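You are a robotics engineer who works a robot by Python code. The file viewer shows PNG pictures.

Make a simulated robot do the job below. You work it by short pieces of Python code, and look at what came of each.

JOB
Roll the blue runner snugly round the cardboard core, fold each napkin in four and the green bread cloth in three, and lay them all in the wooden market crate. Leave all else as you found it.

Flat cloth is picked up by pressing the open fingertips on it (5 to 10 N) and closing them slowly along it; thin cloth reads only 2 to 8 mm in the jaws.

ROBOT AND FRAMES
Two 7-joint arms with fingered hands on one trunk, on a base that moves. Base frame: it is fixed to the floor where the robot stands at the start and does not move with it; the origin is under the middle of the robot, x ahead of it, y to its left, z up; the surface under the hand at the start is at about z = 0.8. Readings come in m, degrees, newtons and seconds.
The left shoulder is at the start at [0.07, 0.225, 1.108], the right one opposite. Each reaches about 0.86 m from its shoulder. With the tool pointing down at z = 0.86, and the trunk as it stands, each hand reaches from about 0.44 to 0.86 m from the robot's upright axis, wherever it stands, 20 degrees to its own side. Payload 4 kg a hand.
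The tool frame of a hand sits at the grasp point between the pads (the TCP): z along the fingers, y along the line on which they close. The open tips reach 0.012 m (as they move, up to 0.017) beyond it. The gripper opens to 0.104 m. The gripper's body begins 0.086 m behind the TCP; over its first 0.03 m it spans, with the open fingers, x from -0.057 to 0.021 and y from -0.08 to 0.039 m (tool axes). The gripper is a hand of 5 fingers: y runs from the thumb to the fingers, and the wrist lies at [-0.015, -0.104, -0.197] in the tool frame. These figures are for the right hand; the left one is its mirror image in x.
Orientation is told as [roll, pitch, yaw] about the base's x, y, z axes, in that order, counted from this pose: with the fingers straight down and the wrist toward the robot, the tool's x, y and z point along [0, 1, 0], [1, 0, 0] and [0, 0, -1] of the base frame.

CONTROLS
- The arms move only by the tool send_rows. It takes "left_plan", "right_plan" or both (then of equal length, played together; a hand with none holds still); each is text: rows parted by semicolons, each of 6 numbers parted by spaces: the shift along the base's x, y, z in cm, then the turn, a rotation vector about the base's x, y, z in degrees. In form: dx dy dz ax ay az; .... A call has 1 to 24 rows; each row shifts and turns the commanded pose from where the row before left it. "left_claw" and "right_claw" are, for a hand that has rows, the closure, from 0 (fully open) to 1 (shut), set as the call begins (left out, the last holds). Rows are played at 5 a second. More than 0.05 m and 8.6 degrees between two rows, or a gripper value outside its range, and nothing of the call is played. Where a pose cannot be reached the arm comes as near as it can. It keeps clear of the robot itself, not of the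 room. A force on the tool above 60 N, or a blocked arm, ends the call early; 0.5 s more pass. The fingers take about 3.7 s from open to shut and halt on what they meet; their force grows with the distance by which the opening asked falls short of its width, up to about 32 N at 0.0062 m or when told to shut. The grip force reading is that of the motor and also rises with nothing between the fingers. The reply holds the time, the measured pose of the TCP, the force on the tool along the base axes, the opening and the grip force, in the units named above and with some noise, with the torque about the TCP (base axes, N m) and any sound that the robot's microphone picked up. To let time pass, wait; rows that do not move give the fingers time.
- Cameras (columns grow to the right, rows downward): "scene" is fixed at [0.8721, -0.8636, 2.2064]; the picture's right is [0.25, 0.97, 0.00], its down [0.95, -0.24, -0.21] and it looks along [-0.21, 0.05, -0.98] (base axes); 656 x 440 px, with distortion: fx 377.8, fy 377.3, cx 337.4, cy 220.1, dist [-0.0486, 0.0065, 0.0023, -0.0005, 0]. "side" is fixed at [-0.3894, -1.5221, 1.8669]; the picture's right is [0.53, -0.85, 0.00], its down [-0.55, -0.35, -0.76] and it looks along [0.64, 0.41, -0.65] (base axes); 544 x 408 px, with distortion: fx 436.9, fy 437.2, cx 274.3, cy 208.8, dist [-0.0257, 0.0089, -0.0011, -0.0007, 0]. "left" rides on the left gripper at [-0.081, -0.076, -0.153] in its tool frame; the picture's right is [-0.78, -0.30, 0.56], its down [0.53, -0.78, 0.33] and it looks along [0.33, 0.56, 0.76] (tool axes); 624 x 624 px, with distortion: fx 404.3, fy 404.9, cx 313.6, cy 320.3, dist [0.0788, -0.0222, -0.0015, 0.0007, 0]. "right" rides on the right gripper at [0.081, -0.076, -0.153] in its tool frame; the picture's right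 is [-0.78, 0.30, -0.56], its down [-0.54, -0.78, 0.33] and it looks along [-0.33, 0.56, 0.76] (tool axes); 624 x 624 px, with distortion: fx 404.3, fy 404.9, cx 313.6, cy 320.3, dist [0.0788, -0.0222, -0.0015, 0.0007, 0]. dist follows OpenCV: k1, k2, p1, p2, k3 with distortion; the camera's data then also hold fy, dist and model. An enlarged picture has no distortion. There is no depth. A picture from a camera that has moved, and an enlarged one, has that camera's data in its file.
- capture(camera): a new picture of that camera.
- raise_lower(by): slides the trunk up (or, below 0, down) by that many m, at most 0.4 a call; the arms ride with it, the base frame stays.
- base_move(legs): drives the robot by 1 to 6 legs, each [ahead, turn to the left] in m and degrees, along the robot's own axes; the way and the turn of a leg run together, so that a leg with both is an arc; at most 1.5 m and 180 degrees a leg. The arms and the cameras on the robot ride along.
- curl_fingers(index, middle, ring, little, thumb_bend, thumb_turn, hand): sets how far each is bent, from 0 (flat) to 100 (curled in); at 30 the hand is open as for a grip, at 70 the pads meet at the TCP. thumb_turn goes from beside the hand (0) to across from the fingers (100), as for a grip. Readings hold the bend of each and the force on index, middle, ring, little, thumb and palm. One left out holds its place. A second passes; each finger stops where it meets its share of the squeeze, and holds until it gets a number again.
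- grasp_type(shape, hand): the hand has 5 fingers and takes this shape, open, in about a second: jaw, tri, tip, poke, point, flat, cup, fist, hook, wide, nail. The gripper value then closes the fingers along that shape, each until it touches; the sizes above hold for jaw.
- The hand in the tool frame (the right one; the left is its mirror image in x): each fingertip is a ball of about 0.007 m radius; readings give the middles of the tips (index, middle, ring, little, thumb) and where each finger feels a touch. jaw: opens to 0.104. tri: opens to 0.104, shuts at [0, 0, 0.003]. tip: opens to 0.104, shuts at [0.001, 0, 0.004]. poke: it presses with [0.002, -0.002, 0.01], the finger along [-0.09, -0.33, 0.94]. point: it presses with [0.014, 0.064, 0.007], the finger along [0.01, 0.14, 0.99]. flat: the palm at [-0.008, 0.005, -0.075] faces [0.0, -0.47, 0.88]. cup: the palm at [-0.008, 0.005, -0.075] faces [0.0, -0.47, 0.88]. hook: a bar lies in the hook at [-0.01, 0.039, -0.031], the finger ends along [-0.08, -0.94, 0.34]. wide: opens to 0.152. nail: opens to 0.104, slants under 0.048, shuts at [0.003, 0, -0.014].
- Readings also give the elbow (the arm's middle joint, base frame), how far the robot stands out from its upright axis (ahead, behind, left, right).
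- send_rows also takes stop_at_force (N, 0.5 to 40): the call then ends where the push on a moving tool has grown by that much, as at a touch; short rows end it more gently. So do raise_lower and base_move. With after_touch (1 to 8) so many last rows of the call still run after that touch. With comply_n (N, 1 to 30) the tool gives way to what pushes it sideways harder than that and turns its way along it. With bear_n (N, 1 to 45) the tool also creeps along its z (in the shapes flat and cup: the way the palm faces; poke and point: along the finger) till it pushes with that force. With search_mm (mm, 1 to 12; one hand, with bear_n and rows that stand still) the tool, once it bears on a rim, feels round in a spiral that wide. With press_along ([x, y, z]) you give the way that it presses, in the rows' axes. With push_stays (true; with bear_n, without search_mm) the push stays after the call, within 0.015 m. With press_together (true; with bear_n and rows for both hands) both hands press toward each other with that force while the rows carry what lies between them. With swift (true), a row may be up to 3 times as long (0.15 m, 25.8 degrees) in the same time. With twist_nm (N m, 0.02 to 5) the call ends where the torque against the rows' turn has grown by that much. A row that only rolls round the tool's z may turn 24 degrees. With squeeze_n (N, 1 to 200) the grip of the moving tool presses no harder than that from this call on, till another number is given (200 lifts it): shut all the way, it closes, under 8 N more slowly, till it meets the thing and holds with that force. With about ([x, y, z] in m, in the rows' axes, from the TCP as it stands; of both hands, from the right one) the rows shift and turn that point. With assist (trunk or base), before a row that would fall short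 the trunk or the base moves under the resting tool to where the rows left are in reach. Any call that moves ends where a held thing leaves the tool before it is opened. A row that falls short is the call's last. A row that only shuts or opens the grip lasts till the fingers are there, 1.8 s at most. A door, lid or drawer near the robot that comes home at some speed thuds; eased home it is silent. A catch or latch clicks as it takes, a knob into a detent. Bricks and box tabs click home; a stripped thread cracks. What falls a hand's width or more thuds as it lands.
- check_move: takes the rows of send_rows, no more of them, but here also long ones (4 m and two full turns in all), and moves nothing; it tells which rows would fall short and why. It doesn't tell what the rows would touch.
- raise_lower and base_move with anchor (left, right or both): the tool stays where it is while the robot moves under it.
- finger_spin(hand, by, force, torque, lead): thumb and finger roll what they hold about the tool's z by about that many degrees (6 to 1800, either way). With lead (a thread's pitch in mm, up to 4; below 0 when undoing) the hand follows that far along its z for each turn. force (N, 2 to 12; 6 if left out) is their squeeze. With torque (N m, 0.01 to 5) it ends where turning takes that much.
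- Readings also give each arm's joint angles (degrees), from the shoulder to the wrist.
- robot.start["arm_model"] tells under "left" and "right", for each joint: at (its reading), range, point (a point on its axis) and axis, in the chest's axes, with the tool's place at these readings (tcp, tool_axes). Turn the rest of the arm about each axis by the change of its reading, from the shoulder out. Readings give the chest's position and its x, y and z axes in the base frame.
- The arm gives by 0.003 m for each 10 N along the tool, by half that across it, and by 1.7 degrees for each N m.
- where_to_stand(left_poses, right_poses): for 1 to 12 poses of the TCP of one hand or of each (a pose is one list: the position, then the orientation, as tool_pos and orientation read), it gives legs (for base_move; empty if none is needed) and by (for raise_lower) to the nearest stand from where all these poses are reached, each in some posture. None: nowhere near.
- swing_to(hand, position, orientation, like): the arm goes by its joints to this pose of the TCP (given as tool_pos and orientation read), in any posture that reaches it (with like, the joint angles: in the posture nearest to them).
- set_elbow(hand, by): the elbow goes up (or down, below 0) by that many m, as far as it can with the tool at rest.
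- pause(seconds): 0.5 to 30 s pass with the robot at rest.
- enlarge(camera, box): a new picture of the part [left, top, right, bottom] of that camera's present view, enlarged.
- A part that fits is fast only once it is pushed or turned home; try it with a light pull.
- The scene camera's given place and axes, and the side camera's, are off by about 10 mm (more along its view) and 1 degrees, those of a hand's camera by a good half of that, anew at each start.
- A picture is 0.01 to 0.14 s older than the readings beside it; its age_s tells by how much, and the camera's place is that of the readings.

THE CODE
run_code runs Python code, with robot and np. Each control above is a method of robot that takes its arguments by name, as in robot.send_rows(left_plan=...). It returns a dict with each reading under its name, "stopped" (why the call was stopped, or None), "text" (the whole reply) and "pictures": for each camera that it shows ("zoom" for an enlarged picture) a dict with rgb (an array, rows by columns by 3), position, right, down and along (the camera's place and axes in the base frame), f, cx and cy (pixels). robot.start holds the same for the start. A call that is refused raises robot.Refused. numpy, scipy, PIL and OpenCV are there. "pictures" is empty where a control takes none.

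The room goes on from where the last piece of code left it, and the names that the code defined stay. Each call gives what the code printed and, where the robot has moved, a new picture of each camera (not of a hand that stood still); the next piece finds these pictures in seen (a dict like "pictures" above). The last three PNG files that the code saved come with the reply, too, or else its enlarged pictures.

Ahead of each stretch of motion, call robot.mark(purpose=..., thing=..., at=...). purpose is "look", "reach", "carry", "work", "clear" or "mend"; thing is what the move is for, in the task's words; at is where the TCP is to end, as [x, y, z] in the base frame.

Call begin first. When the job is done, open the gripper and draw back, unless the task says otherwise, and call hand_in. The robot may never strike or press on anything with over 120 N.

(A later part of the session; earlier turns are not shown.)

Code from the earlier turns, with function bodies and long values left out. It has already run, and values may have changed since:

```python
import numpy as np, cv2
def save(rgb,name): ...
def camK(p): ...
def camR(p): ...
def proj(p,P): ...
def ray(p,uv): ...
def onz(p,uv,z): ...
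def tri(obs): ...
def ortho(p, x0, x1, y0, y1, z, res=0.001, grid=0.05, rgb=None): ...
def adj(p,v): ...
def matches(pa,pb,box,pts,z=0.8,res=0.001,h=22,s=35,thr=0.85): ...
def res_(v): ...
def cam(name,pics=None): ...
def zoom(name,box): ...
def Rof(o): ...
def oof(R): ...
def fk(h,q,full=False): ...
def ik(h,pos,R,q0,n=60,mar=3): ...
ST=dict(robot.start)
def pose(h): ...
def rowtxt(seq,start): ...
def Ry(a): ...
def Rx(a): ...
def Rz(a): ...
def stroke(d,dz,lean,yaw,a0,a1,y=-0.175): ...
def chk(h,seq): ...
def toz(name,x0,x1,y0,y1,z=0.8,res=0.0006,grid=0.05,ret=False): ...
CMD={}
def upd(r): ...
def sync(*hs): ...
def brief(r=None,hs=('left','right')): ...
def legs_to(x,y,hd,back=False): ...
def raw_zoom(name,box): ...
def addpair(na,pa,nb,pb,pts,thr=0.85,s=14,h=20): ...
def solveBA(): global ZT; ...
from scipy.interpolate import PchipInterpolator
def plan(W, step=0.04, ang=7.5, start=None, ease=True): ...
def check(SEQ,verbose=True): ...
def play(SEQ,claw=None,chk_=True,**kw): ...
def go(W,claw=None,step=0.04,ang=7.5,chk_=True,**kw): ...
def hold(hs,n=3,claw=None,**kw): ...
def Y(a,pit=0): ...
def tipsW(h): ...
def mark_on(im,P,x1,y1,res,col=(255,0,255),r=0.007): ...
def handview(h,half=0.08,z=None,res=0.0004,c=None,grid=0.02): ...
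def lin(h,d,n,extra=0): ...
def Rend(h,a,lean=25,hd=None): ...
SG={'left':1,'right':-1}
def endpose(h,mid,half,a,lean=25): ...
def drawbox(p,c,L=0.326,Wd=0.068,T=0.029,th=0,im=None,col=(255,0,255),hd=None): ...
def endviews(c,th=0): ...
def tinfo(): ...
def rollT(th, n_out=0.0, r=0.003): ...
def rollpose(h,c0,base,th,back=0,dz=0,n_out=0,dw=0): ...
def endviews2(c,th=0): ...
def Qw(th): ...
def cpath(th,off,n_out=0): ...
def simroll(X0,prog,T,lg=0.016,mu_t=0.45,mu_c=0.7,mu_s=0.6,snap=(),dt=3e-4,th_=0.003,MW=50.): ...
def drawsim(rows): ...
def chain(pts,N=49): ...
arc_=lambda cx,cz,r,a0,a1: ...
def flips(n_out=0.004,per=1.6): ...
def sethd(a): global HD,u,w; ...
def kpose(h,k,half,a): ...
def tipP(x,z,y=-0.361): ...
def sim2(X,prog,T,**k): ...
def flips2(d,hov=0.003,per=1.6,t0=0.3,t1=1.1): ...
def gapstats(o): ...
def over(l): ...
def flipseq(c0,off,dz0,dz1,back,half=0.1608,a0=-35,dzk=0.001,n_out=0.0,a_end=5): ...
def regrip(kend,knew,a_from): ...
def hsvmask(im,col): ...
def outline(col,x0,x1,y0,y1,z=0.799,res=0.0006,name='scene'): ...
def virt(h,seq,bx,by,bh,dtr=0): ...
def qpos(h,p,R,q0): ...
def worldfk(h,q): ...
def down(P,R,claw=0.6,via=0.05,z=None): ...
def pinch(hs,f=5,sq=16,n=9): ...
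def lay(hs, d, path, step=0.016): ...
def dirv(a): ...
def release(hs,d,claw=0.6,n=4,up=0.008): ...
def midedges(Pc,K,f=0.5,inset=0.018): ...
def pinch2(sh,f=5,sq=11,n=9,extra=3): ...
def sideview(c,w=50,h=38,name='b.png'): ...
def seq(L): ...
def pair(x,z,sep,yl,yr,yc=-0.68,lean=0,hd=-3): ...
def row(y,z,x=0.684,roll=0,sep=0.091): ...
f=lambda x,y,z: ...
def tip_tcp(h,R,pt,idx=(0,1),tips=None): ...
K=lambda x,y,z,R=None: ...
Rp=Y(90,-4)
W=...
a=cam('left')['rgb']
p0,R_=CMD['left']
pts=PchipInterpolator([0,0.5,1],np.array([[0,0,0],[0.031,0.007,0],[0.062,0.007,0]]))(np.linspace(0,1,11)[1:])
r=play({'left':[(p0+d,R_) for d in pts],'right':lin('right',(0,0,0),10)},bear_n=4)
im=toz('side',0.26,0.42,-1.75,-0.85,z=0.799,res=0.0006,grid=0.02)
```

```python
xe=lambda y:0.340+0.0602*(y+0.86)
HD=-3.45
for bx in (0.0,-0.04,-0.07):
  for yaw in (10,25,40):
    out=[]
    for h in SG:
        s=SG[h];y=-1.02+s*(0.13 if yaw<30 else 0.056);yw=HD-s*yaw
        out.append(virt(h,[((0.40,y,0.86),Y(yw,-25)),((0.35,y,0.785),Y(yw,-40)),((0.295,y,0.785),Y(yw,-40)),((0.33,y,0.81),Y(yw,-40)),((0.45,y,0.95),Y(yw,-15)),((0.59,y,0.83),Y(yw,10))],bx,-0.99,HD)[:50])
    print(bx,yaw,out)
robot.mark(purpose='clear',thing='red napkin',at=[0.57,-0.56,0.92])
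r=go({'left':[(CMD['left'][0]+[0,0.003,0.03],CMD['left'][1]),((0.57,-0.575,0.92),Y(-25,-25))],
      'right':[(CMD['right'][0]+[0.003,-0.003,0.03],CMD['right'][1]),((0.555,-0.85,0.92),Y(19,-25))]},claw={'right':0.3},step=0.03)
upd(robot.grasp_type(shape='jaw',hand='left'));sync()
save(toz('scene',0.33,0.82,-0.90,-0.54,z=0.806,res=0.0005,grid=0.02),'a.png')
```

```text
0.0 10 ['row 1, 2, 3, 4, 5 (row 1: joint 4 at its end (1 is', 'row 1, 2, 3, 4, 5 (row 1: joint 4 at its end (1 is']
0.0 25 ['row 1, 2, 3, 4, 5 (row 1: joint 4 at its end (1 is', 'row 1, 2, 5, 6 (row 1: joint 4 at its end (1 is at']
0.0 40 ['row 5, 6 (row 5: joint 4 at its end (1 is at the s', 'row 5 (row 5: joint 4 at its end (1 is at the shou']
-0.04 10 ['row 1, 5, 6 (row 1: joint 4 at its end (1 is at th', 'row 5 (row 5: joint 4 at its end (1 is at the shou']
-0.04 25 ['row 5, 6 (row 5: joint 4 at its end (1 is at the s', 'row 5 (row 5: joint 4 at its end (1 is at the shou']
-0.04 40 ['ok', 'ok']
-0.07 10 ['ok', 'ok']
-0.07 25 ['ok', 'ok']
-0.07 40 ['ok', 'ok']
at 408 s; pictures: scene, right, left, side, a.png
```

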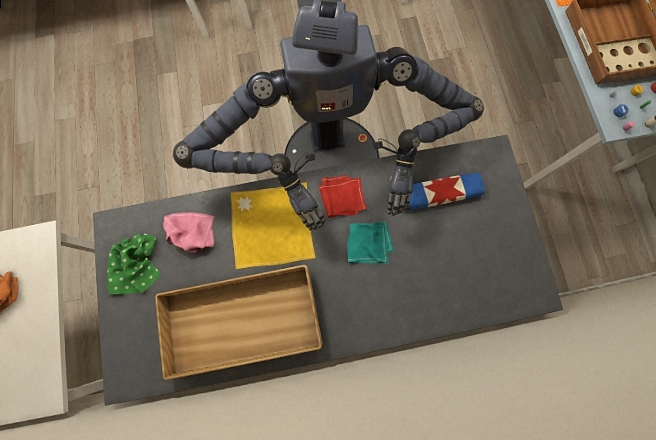

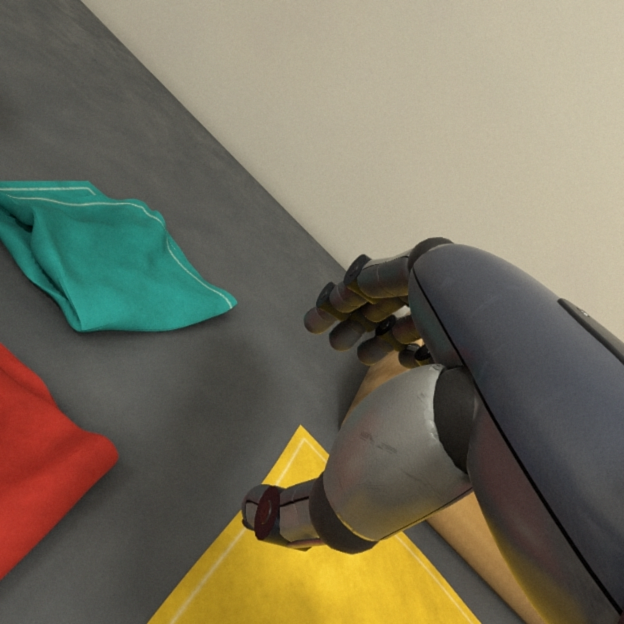

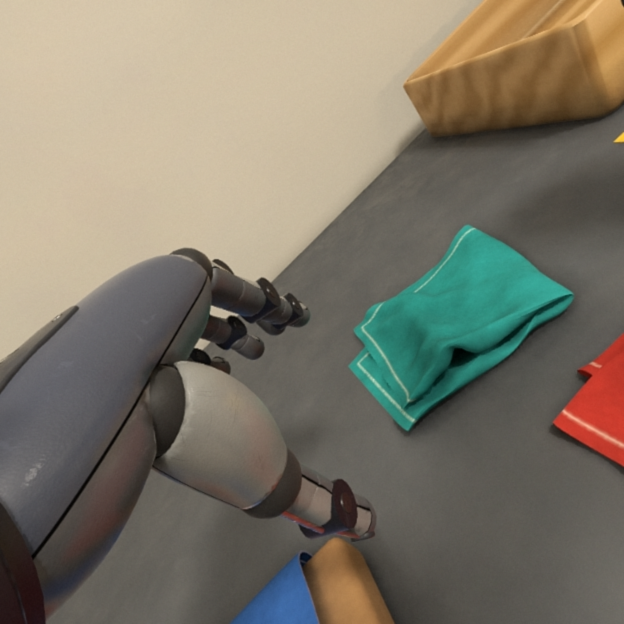

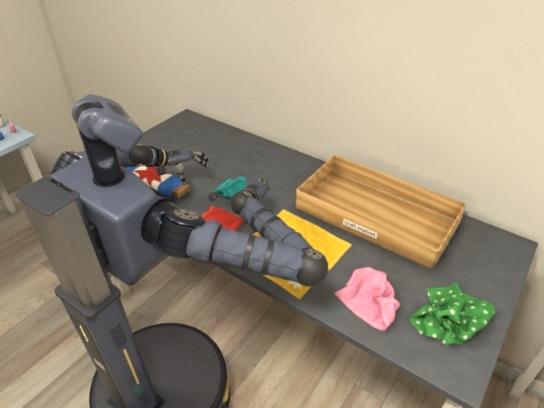

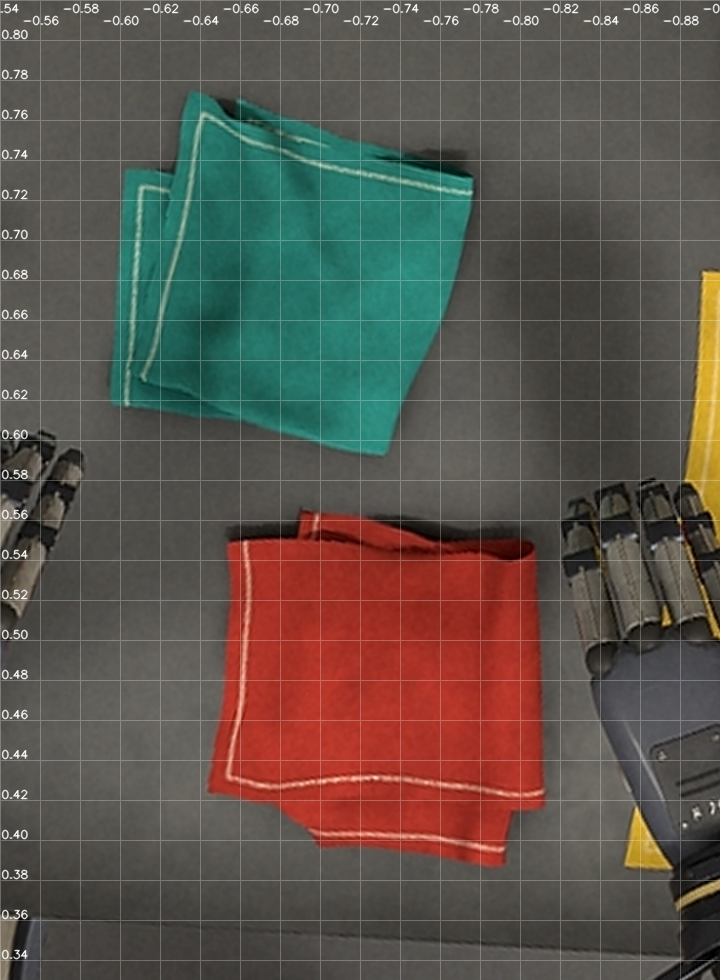

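```python
robot.mark(purpose='reach',thing='yellow napkin',at=[0.39,-1.14,0.92])
L=legs_to(-0.09,-0.985,HD,back=True);print(L)
r=upd(robot.base_move(legs=L));sync();brief(r);print(ST['robot x, y, heading'])
PY,KY=outline('yellow',0.30,0.74,-1.24,-0.82)
save(toz('scene',0.26,0.74,-1.24,-0.80,z=0.8,res=0.0006,grid=0.02),'a.png')
print(ST['left_fingertips'],ST['right_fingertips'],ST['right_opening'])
```

```text
[[0, 61.64040555691355], [-0.3527514989337394, 0], [0, -61.990405556913544]]
l pos [0.3857, -0.8735, 0.9185] ori [-0.1, -24.9, -24.8] F [0.2, -0.8, 0.7] open 0.0974 grip 0.1 ff [0.0, 0.0, 0.0, 0.1, 0.0, 0.1]
r pos [0.3703, -1.149, 0.918] ori [0.2, -25.1, 19.1] F [0.0, -0.4, 0.6] open 0.0719 grip 0.0 ff [0.1, 0.0, 0.0, 0.0, 0.0, 0.0]
[-0.091, -0.9812, -3.2]
yellow angle -8.0 size 0.302 x 0.303 area 0.0865 {'NL': [0.391, -0.859], 'NR': [0.351, -1.148], 'FL': [0.684, -0.894], 'FR': [0.646, -1.188]}
[[-0.0067, 0.0571, 0.0027], [0.0114, 0.0592, 0.0035], [0.027, 0.0593, -0.0002], [0.043, 0.0566, -0.0189], [-0.0004, -0.0584, 0.0022]] [[0.0062, 0.0432, 0.0037], [-0.011, 0.0442, 0.0039], [-0.0279, 0.0429, 0.0002], [-0.043, 0.0452, -0.0126], [0.0004, -0.045, 0.0032]] 0.0719
at 416 s; pictures: scene, right, left, side, a.png
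```

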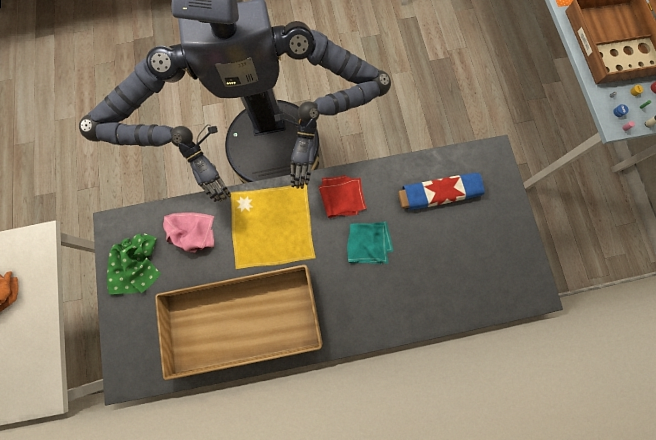

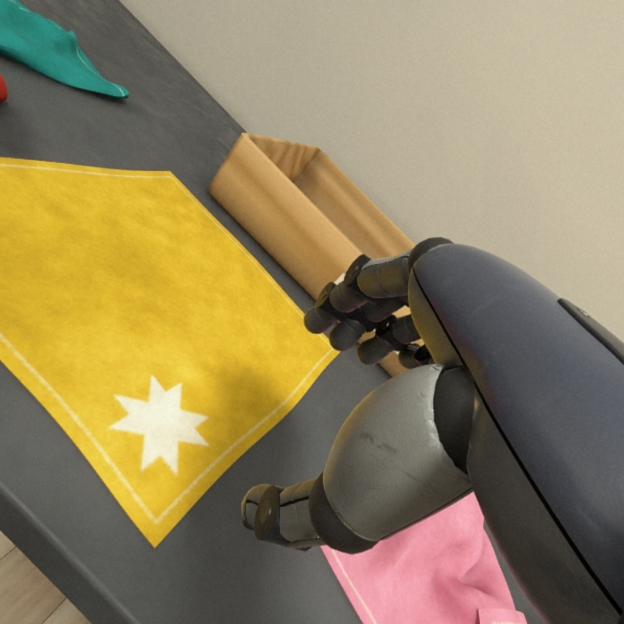

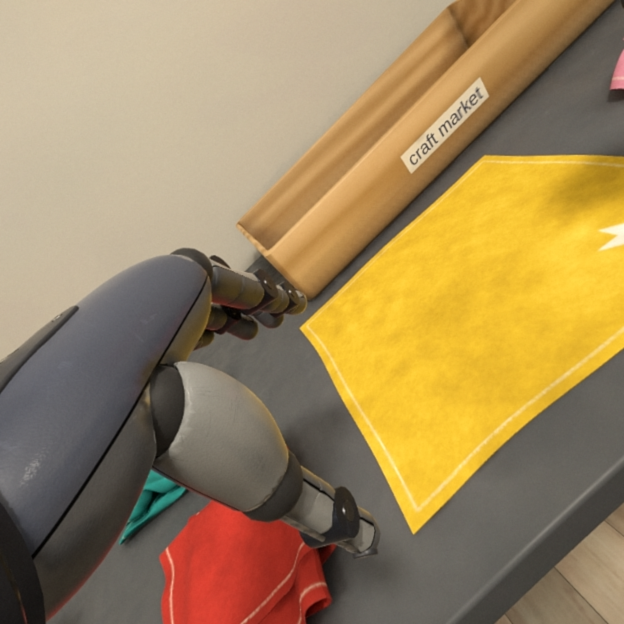

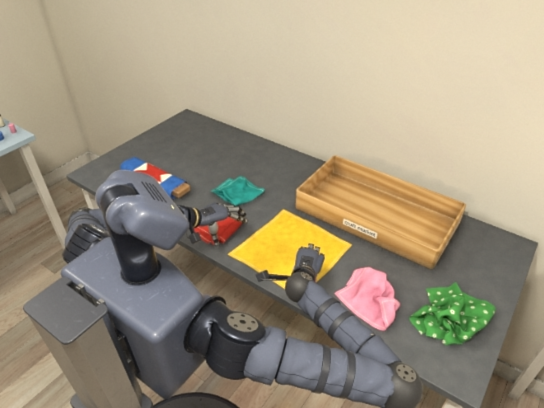

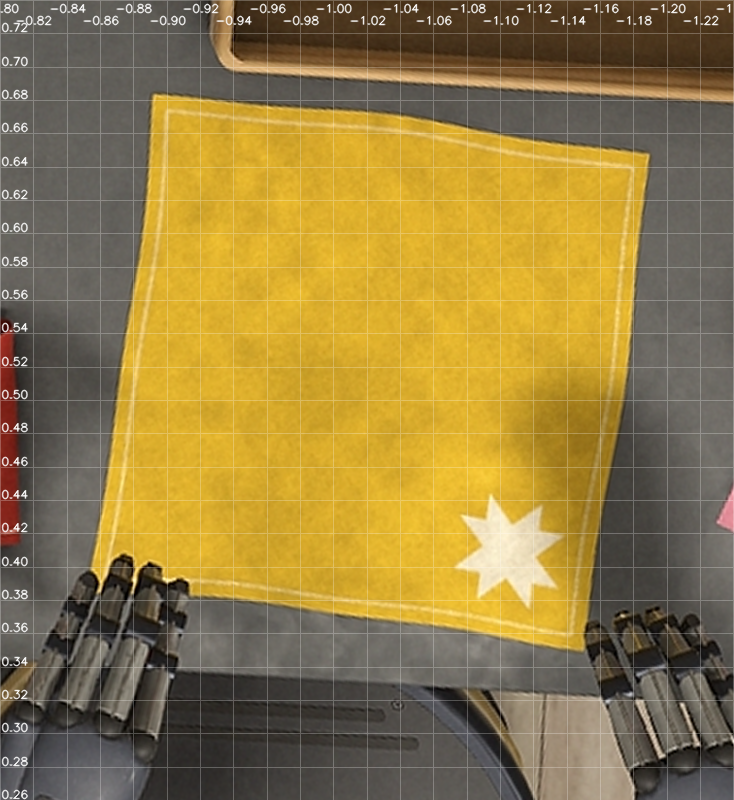

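```python
pl=cam('left');pr=cam('right')
print('NL',onz(pl,[413,533],0.8005),'NR',onz(pr,[155,547],0.8005))
for p,uv in((pl,[[452,620],[622,457]]),(pr,[[2,487],[130,620]])):
    q=onz(p,uv,0.799);print(q[:,0]-xe(q[:,1]))
def ftool(h,op):   # middle of index and middle fingertip balls in the tool frame
    return np.array([SG[h]*0.0025,0.007+op/2*0.995 if op>0.002 else 0.004,0.0042-0.0012*(op/0.1)**2])
def atF(h,F,z,R,op): return (np.r_[F[:2],z]-R@ftool(h,op),R)
d=dirv(-7.5);e=dirv(82.5)
F0={'left':np.array([0.387,-0.854,0])+0.027*d-0.020*e,'right':np.array([0.351,-1.148,0])+0.027*d+0.020*e}
RE={h:Y(-5-SG[h]*8,-35) for h in SG};op=0.094
robot.mark(purpose='reach',thing='yellow napkin',at=atF('left',F0['left'],0.8075,RE['left'],op)[0].tolist())
W={h:[atF(h,F0[h]-[0.012,0,0],0.875,RE[h],op),atF(h,F0[h]-[0.002,0,0],0.835,RE[h],op),atF(h,F0[h],0.812,RE[h],op)] for h in SG}
r=go(W,claw=0.1,step=0.022,ang=5);brief(r)
for h in SG: print(h,tipsW(h).round(3)[[0,1,2,4]].tolist(),'edge',xe(F0[h][1]))
save(np.hstack([handview(h,0.06,z=0.8005,c=F0[h]) for h in SG]),'a.png')
```

```text
NL [[ 0.38340713 -0.85455561  0.8005    ]] NR [[ 0.34946252 -1.15098375  0.8005    ]]
[-0.00050006 -0.00010903]
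[ 0.00025125 -0.00069466]
CHECK 9 rows: ['left hand would fall short: row 2, 3 (row 2: joint 4 at its end (1 is at the shoulder); short by 0.008 m and 2.0 degrees; another posture of the arm reaches the last pose; with assist the robot looks for a place from which the rows are in reach)', 'right hand would fall short: row 2, 3, 4 (row 2: joint 4 at its end (1 is at the shoulder); short by 0.015 m and 4.0 degrees; another posture of the arm reaches the last pose; with assist the robot looks for a place from which the rows are in reach)']
Traceback (most recent call last):
  File "code125", line 13, in <module>
    r=go(W,claw=0.1,step=0.022,ang=5);brief(r)
  File "code12", line 41, in go
    def go(W,claw=None,step=0.04,ang=7.5,chk_=True,**kw): return play(plan(W,step,ang),claw,chk_,**kw)
                                                                 ~~~~^^^^^^^^^^^^^^^^^^^^^^^^^^^^^^^^^
  File "code12", line 28, in play
    if chk_ and not check(SEQ): raise RuntimeError('out of reach')
                                ^^^^^^^^^^^^^^^^^^^^^^^^^^^^^^^^^^
RuntimeError: out of reach
at 419 s; pictures: scene, side
```

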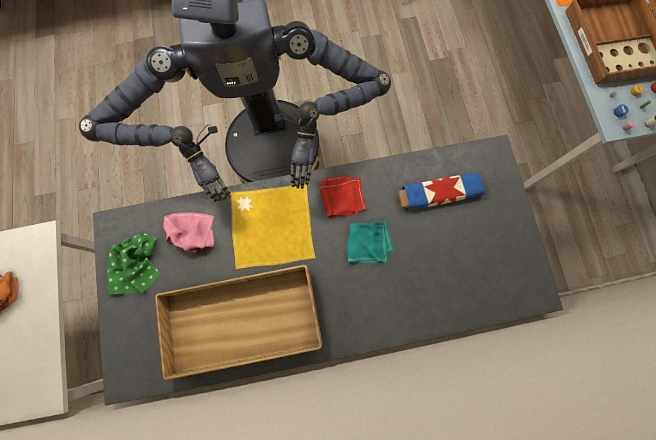

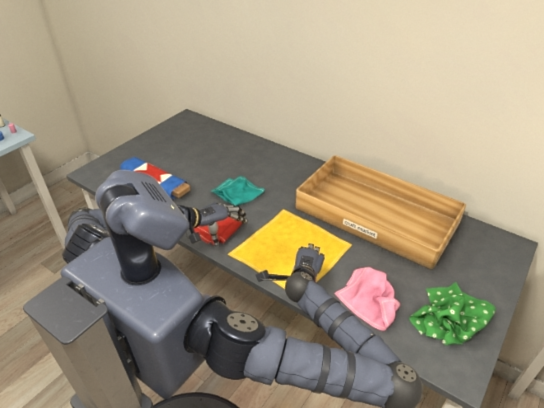

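```python
F0={'left':np.array([0.385,-0.8543,0])+0.027*d-0.021*e,'right':np.array([0.350,-1.1495,0])+0.027*d+0.021*e}
def dragto(F0,off=0.003):
    F1={h:F0[h].copy() for h in SG}
    for h in SG: F1[h][0]=xe(F1[h][1])+off
    mid=(F1['left']+F1['right'])/2;sep=np.linalg.norm(F0['left']-F0['right'])-0.001;u=dirv(90+HD)
    return {h:mid+SG[h]*u*sep/2 for h in SG}
F1=dragto(F0);print(F0,F1)
for yw in (8,15,22):
    RE={h:Y(-5-SG[h]*yw,-35) for h in SG}
    W={h:[atF(h,F0[h]+[0.012,0,0],0.885,Y(-5-SG[h]*yw,-29),op),atF(h,F0[h],0.835,RE[h],op),atF(h,F0[h],0.808,RE[h],op),atF(h,F1[h],0.808,RE[h],op),atF(h,F1[h],0.811,RE[h],0),
          atF(h,F1[h]+[0.035,0,0],0.865,Y(-5-SG[h]*yw,-28),0),atF(h,F1[h]+[0.125,0,0],0.925,Y(-5-SG[h]*yw,-12),0),atF(h,F1[h]+[0.25,0,0],0.83,Y(-5-SG[h]*yw,15),0)] for h in SG}
    print(yw,check(plan(W)))
```

```text
{'left': array([ 0.40902796, -0.87864455,  0.        ]), 'right': array([ 0.37951006, -1.13220387,  0.        ])} {'left': array([ 0.34189618, -0.87851877,  0.        ]), 'right': array([ 0.32659475, -1.13232964,  0.        ])}
CHECK 18 rows: ['right hand would fall short: row 2 (row 2: joint 4 at its end (1 is at the shoulder); short by 0.011 m and 4.0 degrees; another posture of the arm reaches the last pose; with assist the robot looks for a place from which the rows are in reach)']
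8 False
CHECK 17 rows: ['right hand would fall short: row 2 (row 2: joint 4 at its end (1 is at the shoulder); short by 0.019 m and 3.0 degrees; another posture of the arm reaches the last pose; with assist the robot looks for a place from which the rows are in reach)']
15 False
22 True
at 421 s; pictures: scene, side
```

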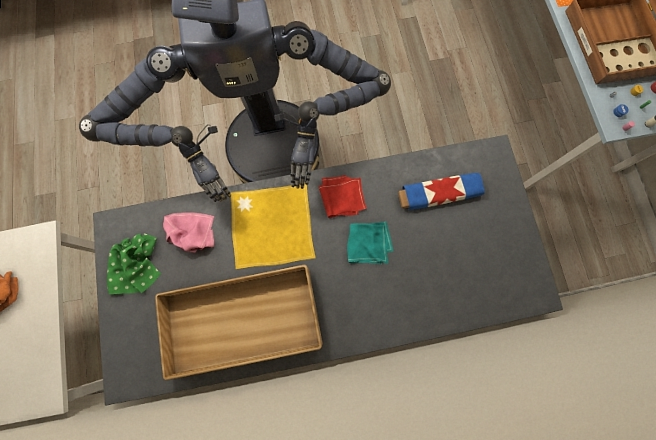

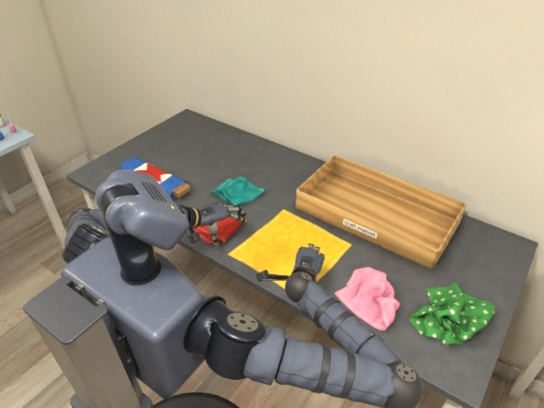

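```python
RE={h:Y(-5-SG[h]*12,-35) for h in SG};op=0.102
W={h:[atF(h,F0[h]+[0.006,0,0],0.885,Y(-5-SG[h]*23,-28),op),atF(h,F0[h]-[0.002,0,0],0.838,Y(-5-SG[h]*15,-35),op),atF(h,F0[h],0.813,RE[h],op)] for h in SG}
robot.mark(purpose='reach',thing='yellow napkin',at=W['left'][-1][0].tolist())
r=go(W,claw=0.02,step=0.022,ang=5);brief(r)
for h in SG: print(h,tipsW(h).round(3)[[0,1,2,4]].tolist(),'edge',xe(F0[h][1]))
save(np.hstack([handview(h,0.06,z=0.8005,c=F0[h]) for h in SG]),'a.png')
```

```text
CHECK 8 rows: ['right hand would fall short: row 3 (row 3: joint 4 at its end (1 is at the shoulder); short by 0.021 m and 1.0 degrees; another posture of the arm reaches the last pose; with assist the robot looks for a place from which the rows are in reach)']
Traceback (most recent call last):
  File "code127", line 4, in <module>
    r=go(W,claw=0.02,step=0.022,ang=5);brief(r)
  File "code12", line 41, in go
    def go(W,claw=None,step=0.04,ang=7.5,chk_=True,**kw): return play(plan(W,step,ang),claw,chk_,**kw)
                                                                 ~~~~^^^^^^^^^^^^^^^^^^^^^^^^^^^^^^^^^
  File "code12", line 28, in play
    if chk_ and not check(SEQ): raise RuntimeError('out of reach')
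                                ^^^^^^^^^^^^^^^^^^^^^^^^^^^^^^^^^^
RuntimeError: out of reach
at 421 s; pictures: scene, side
```

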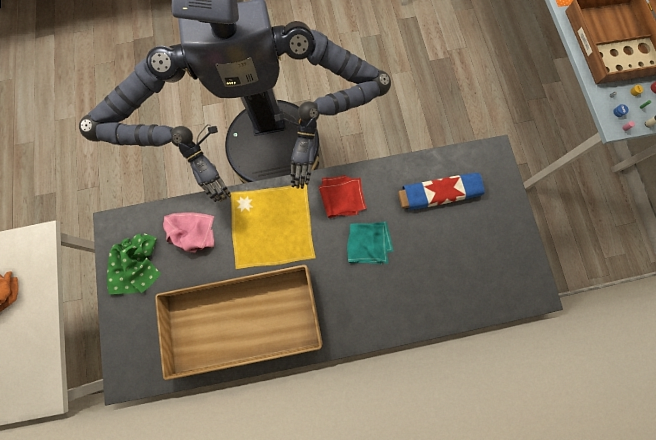

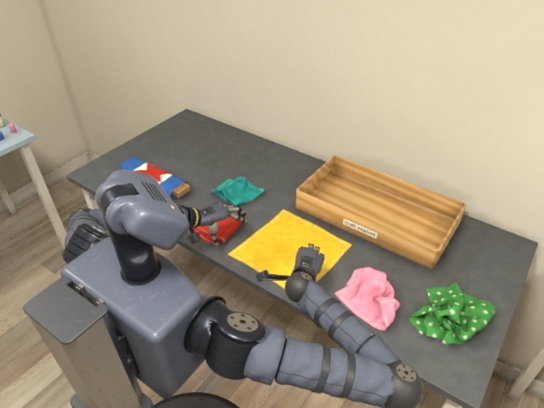

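```python
ex={'left':0,'right':0.02}
W={h:[atF(h,F0[h]+[0.008+ex[h]*1.3,0,0],0.885,Y(-5-SG[h]*23,-27),op),atF(h,F0[h]+[ex[h]*0.5-0.002,0,0],0.838,Y(-5-SG[h]*16,-34),op),atF(h,F0[h],0.813,RE[h],op)] for h in SG}
S=plan(W,0.022,5)
if check(S):
    r=play(S,claw=0.02);brief(r)
    for h in SG: print(h,tipsW(h).round(3)[[0,1,2,4]].tolist(),'edge',xe(F0[h][1]))
    save(np.hstack([handview(h,0.06,z=0.8005,c=F0[h]) for h in SG]),'a.png')
```

```text
l pos [0.3613, -0.8664, 0.7823] ori [-0.1, -35.0, -17.1] F [-0.3, -1.8, 2.7] open 0.0954 grip 0.2 ff [0.0, 0.0, 0.0, 0.1, 0.0, 0.0]
r pos [0.3309, -1.1357, 0.7822] ori [0.0, -35.0, 6.9] F [-1.4, -1.7, 2.5] open 0.0967 grip 0.1 ff [0.1, 0.0, 0.0, 0.1, 0.1, 0.1]
   left joints allow a turn about the tool's z of : [90.0, -100.0]
   right joints allow a turn about the tool's z of : [110.0, -100.0]
left [[0.405, -0.887, 0.811], [0.413, -0.87, 0.812], [0.416, -0.855, 0.816], [0.317, -0.852, 0.748]] edge 0.3388775981334168
right [[0.38, -1.124, 0.813], [0.382, -1.141, 0.811], [0.381, -1.158, 0.815], [0.285, -1.142, 0.748]] edge 0.3236133273209143
at 425 s; pictures: scene, right, left, side, a.png
```

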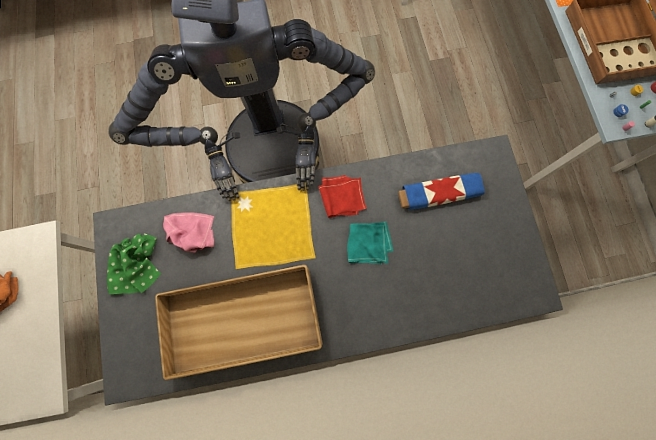

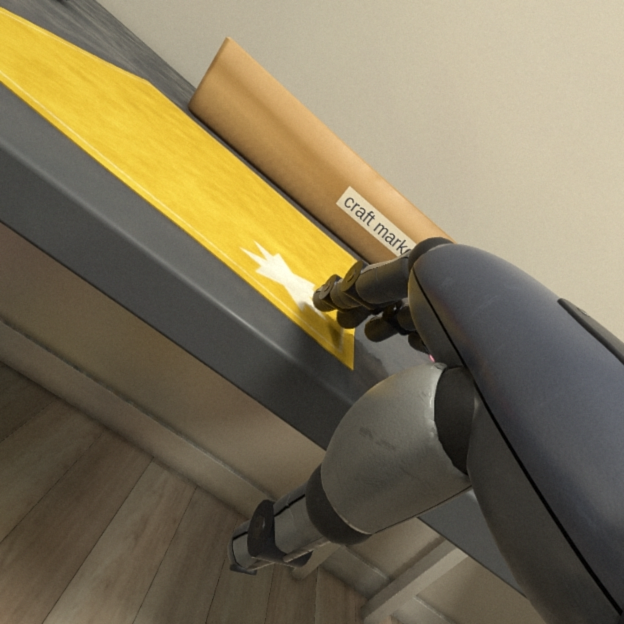

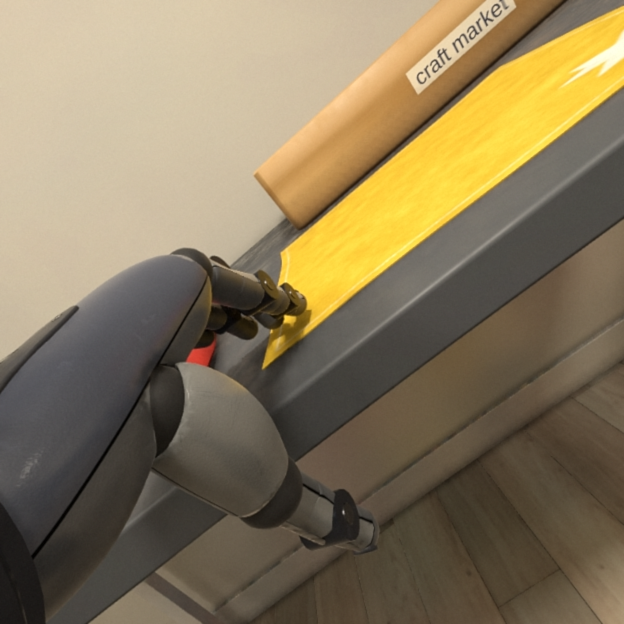

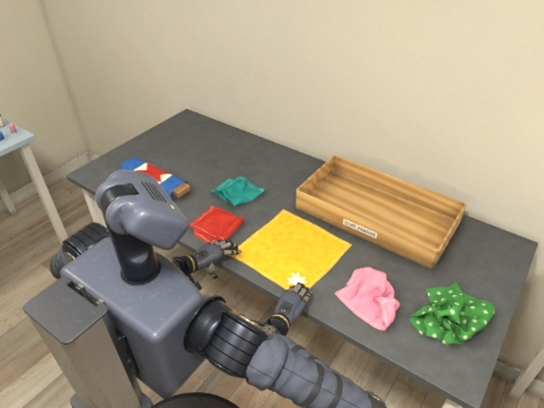

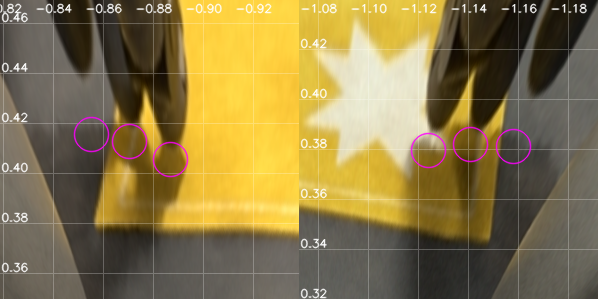

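```python
DN=[0,0,-1]
play({h:lin(h,(0,0,-0.003),1,3) for h in SG},chk_=False,bear_n=6,press_along=DN);sync();brief()
for h in SG: print(h,tipsW(h).round(4)[[0,1]].tolist())
Fm=lambda h:tipsW(h)[:2].mean(0)
robot.mark(purpose='work',thing='yellow napkin',at=(CMD['left'][0]+[-0.067,0,0]).tolist())
r=play({h:lin(h,np.r_[(F1[h]-Fm(h))[:2],0],8,1) for h in SG},bear_n=6,press_along=DN);sync();brief(r)
for h in SG: t=tipsW(h);print(h,t.round(4)[[0,1]].tolist(),'in from edge',(t[:2,0]-xe(t[:2,1])).round(4))
save(np.hstack([zoom('left',[200,230,400,430])['rgb'],zoom('right',[230,230,430,430])['rgb']]),'a.png')
```

```text
l pos [0.3606, -0.8666, 0.7778] ori [0.0, -35.2, -17.2] F [-0.6, -0.8, 3.5] open 0.0954 grip 0.0 ff [0.1, 0.0, 0.0, 0.0, 0.0, 0.0]
r pos [0.3309, -1.1354, 0.7774] ori [0.0, -35.0, 6.9] F [-1.7, -2.0, 2.6] open 0.097 grip 0.1 ff [0.0, 0.0, 0.0, 0.0, 0.0, 0.0]
left [[0.4051, -0.8863, 0.8081], [0.4112, -0.8712, 0.809]]
right [[0.3795, -1.1234, 0.8078], [0.3821, -1.1405, 0.8078]]
l pos [0.2947, -0.8673, 0.7769] ori [-0.1, -35.5, -17.1] F [0.2, -1.1, 4.6] open 0.0964 grip 0.1 ff [0.1, 0.0, 0.0, 0.0, 0.1, 0.0]
r pos [0.2763, -1.1363, 0.7759] ori [-0.1, -35.6, 6.9] F [0.9, -1.6, 6.8] open 0.0964 grip 0.0 ff [0.0, 0.0, 0.0, 0.0, 0.0, 0.1]
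   left joints allow a turn about the tool's z of : [290.0, -90.0]
   right joints allow a turn about the tool's z of : [120.0, -300.0]
left [[0.3397, -0.8869, 0.8079], [0.3466, -0.8703, 0.8072]] in from edge [0.0013 0.0072]
right [[0.3246, -1.1243, 0.8068], [0.3271, -1.1409, 0.8077]] in from edge [0.0005 0.004 ]
at 430 s; pictures: scene, right, left, side, a.png
```

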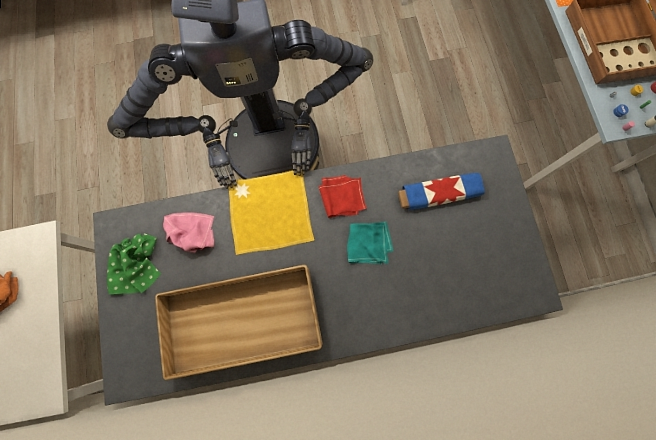

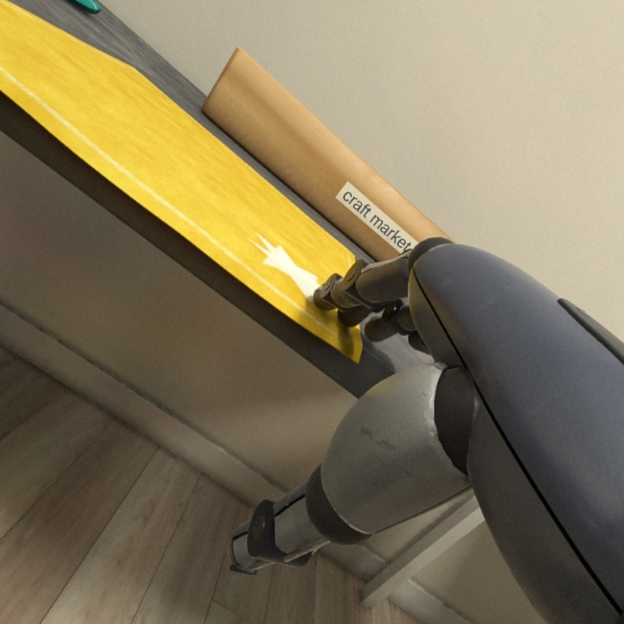

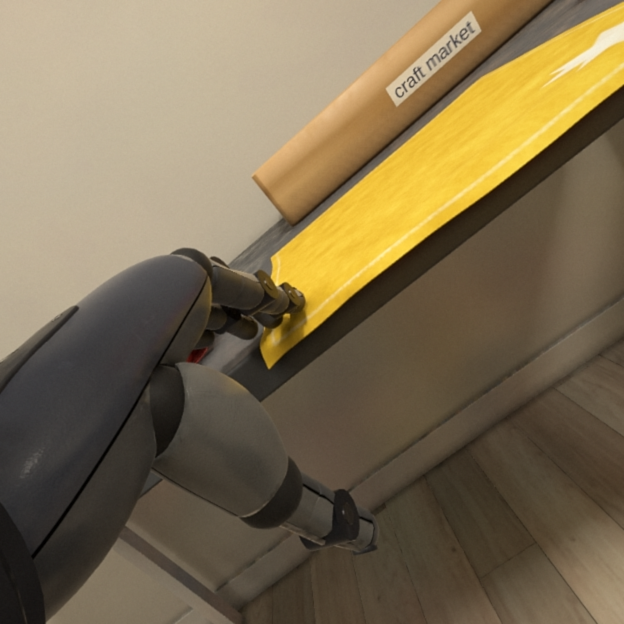

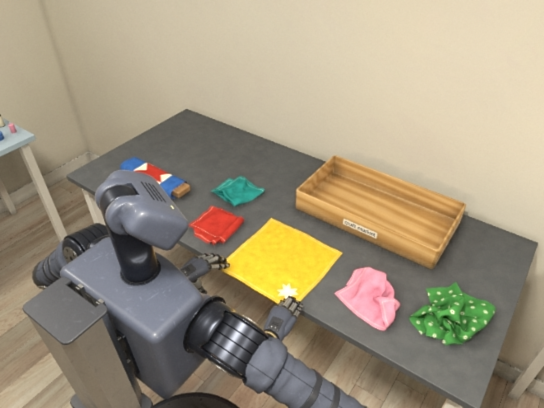

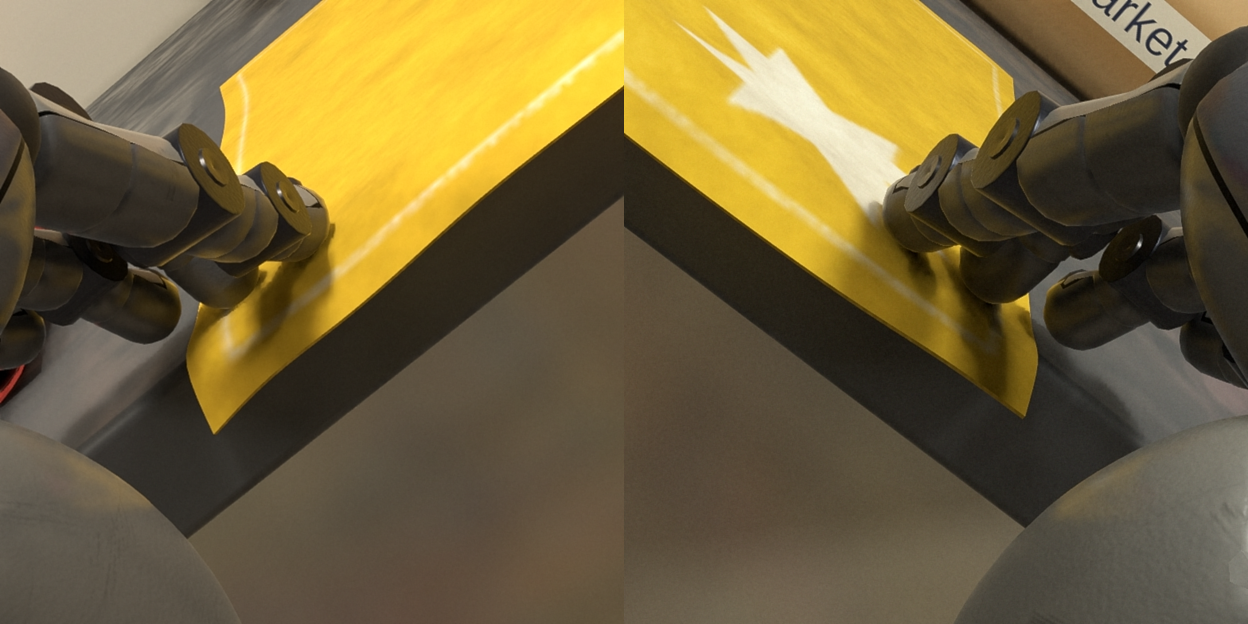

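```python
def edge_close(hs,off=0.001,zf=0.8085,sq=9,lift=0.003):
    S={};n=int(np.ceil(max(ST[h+'_opening'] for h in hs)/0.0056))
    for h in hs:
        p,R=CMD[h];F=Fm(h);F[0]=xe(F[1])+off
        pe,_=atF(h,F,zf,R,0);m=int(np.ceil(ST[h+'_opening']/0.0056))
        S[h]=[(p+(pe-p)*min(1,(i+1)/m)+np.array([0,0,lift*(1 if i<m-2 else 0.5 if i<m else 0)]),R) for i in range(n+3)]
    r=play(S,claw=1.0,chk_=False,squeeze_n=sq)
    for h in hs: print(h,'open',ST[h+'_opening'],'grip',ST[h+'_grip_force'],'F',ST[h+'_ft_force'],'tips',[ST[h+'_fingertips'][i] for i in (0,1,4)],ST[h+'_finger forces'])
    return r
robot.mark(purpose='reach',thing='yellow napkin',at=[0.337,-0.877,0.81])
r=edge_close(['left','right'])
save(np.hstack([zoom('left',[230,300,430,500])['rgb'],zoom('right',[200,300,400,500])['rgb']]),'a.png')
save(toz('scene',0.26,0.70,-1.24,-0.80,z=0.8,res=0.0006,grid=0.02),'b.png')
```

```text
left open 0.0 grip 7.7 F [0.0, -1.6, 5.6] tips [[-0.0061, 0.007, 0.0049], [0.0109, 0.0069, 0.0043], [-0.0002, -0.0091, 0.0039]] [0.1, 0.1, 0.0, 0.0, 0.1, 0.0]
right open 0.0208 grip 0.0 F [-1.1, -1.2, 0.4] tips [[0.0063, 0.0197, 0.0042], [-0.0112, 0.0231, 0.0037], [0.0003, -0.0143, 0.0033]] [0.0, 0.0, 0.0, 0.0, 0.0, 0.0]
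at 436 s; pictures: scene, right, left, side, a.png, b.png
```

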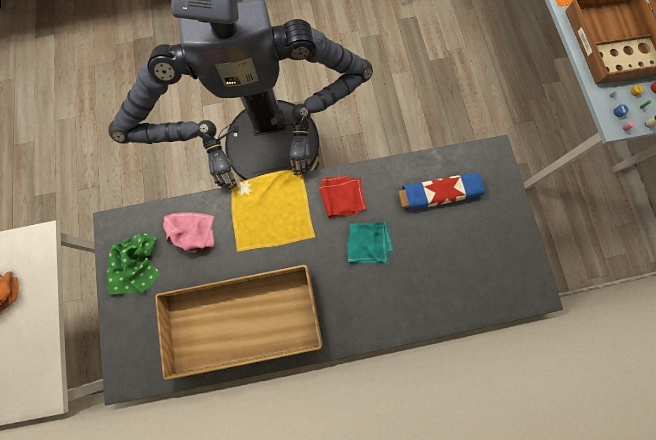

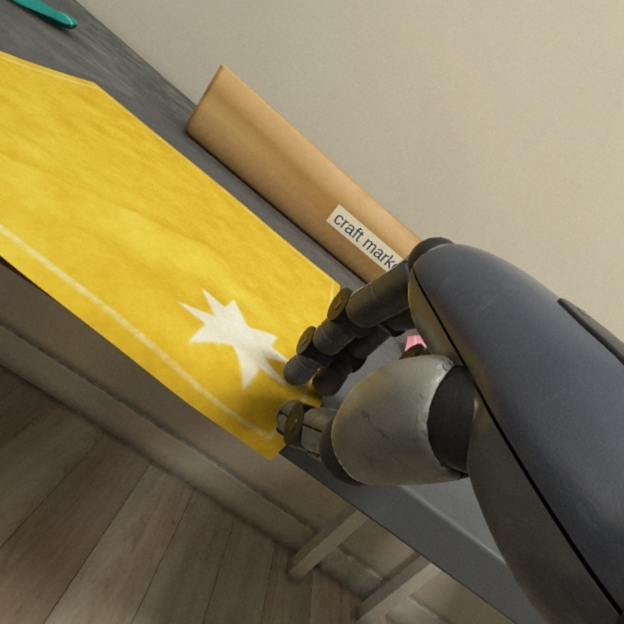

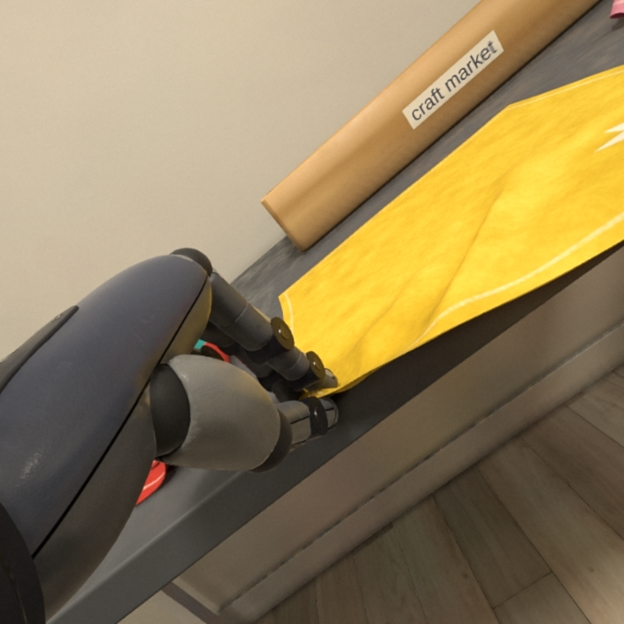

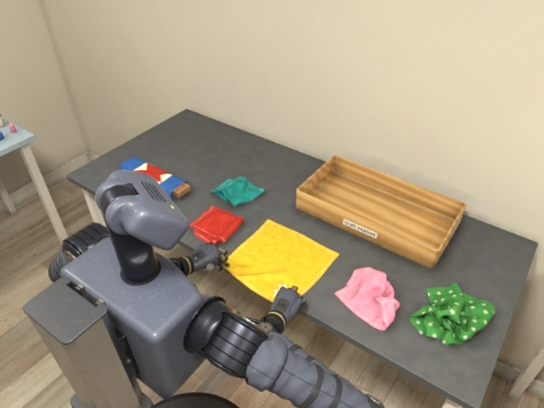

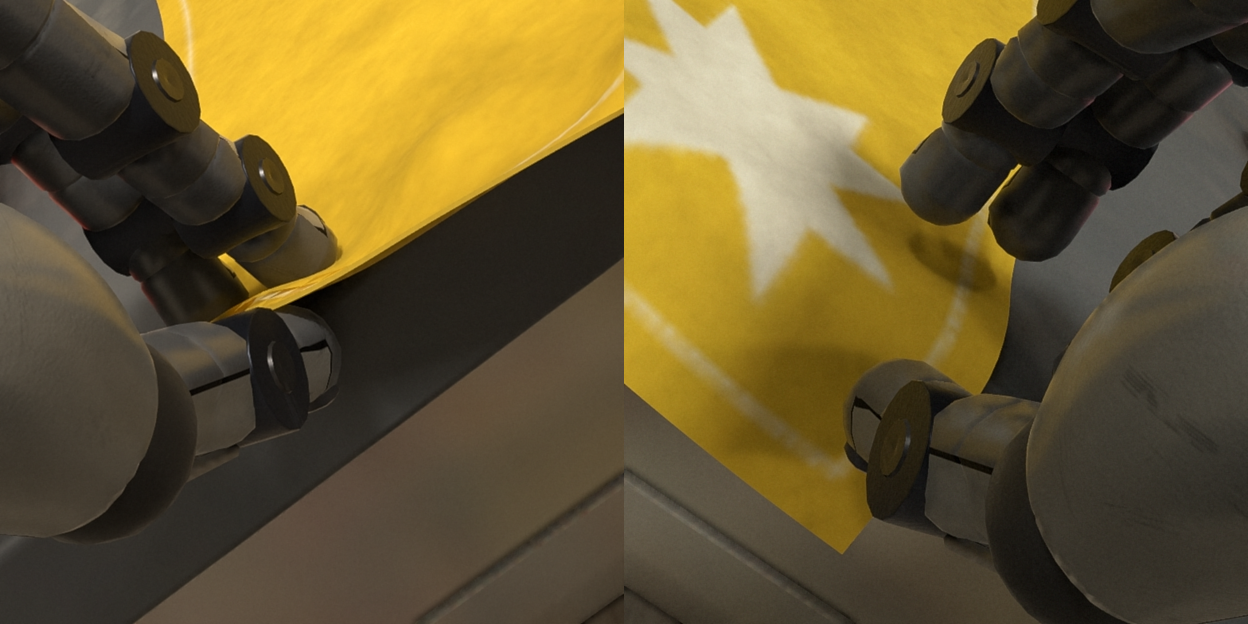

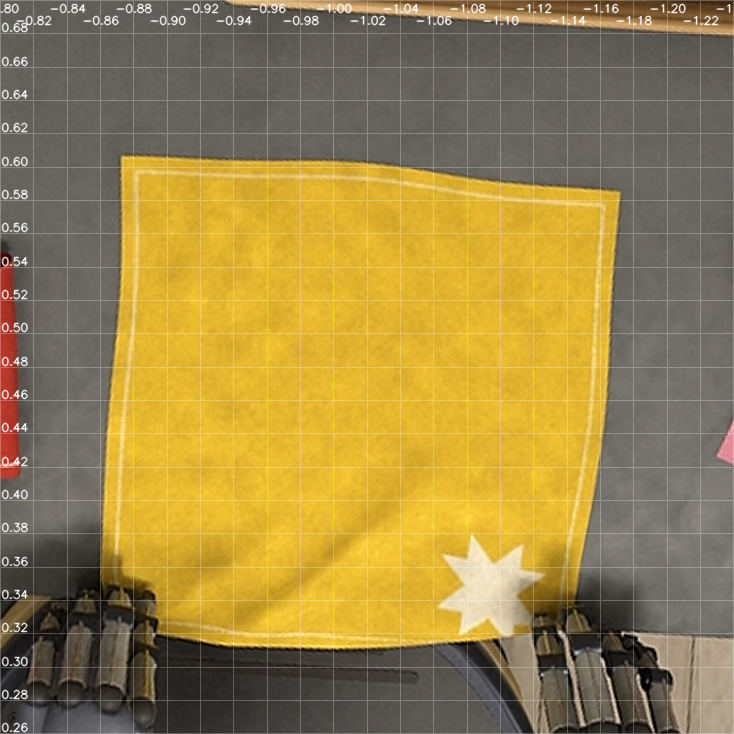

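```python
pr=cam('right');ps=cam('side')
def ony(p,uv,y):
    a=onz(p,uv,0.70)[0];c=np.array(p['position']);return c+(a-c)*(y-c[1])/(a[1]-c[1])
for y in(-1.14,-1.146,-1.152): print(ony(pr,[270,458],y))
print(tipsW('right').round(4),xe(-1.14));brief()
sideview([0.31,-1.13,0.79],24,18)
```

```text
[ 0.31922549 -1.14        0.76983956]
[ 0.33328425 -1.146       0.75889748]
[ 0.34734302 -1.152       0.74795541]
[[ 0.3347 -1.1224  0.8151]
 [ 0.3392 -1.1395  0.8174]
 [ 0.3232 -1.1579  0.8083]
 [ 0.3269 -1.1726  0.8258]
 [ 0.3072 -1.1318  0.7963]] 0.32314400000000004
l pos [0.3342, -0.8792, 0.8089] ori [-0.1, -35.3, -17.2] F [0.0, -1.6, 5.6] open 0.0 grip 7.7 ff [0.1, 0.1, 0.0, 0.0, 0.1, 0.0]
r pos [0.317, -1.1309, 0.8072] ori [0.0, -35.0, 6.9] F [-1.1, -1.2, 0.4] open 0.0208 grip 0.0 ff [0.0, 0.0, 0.0, 0.0, 0.0, 0.0]
at 437 s; pictures: b.png
```

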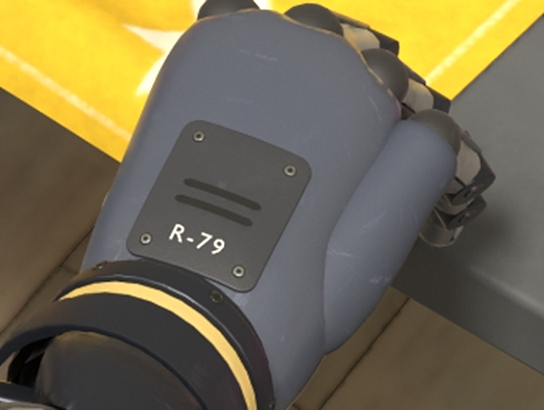

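```python
h='right';sync(h)
robot.mark(purpose='mend',thing='yellow napkin',at=[0.318,-1.131,0.808])
R45=Y(6,-43);op=0.05
Fp=np.array([xe(-1.128)+0.008,-1.127,0])
pe,_=atF(h,Fp,0.811,R45,op);p,R=CMD[h]
S=plan({h:[(p+[-0.006,0,0.006],Y(6.5,-38)),(pe,R45)]},step=0.005,ang=2)
play(S,claw=0.52);hold([h],2)
print(ST['right_opening'],tipsW(h).round(4)[[0,1,4]].tolist())
play({h:lin(h,(0,0,-0.003),1,3)},chk_=False,bear_n=6,press_along=DN);sync(h)
play({h:lin(h,(0.015,0,0),3,1)},chk_=False,bear_n=6,press_along=DN);sync(h);brief()
print(tipsW(h).round(4)[[0,1,4]].tolist())
save(zoom('right',[180,260,420,500])['rgb'],'a.png')
save(toz('scene',0.26,0.70,-1.24,-0.80,z=0.8,res=0.0006,grid=0.02),'b.png')
```

```text
0.0498 [[0.3313, -1.1184, 0.811], [0.3337, -1.1355, 0.811], [0.2844, -1.1298, 0.7676]]
l pos [0.3341, -0.8796, 0.8096] ori [0.0, -35.4, -17.2] F [-0.9, -2.0, 4.9] open 0.0 grip 5.2 ff [0.0, 0.1, 0.0, 0.0, 0.9, 0.0]
r pos [0.3207, -1.1269, 0.7881] ori [0.0, -43.4, 6.1] F [-3.5, -1.8, 5.7] open 0.0498 grip 0.1 ff [0.0, 0.0, 0.0, 0.0, 0.1, 0.1]
[[0.3455, -1.119, 0.8062], [0.3479, -1.1351, 0.8077], [0.299, -1.1296, 0.7632]]
at 442 s; pictures: scene, right, side, a.png, b.png
```

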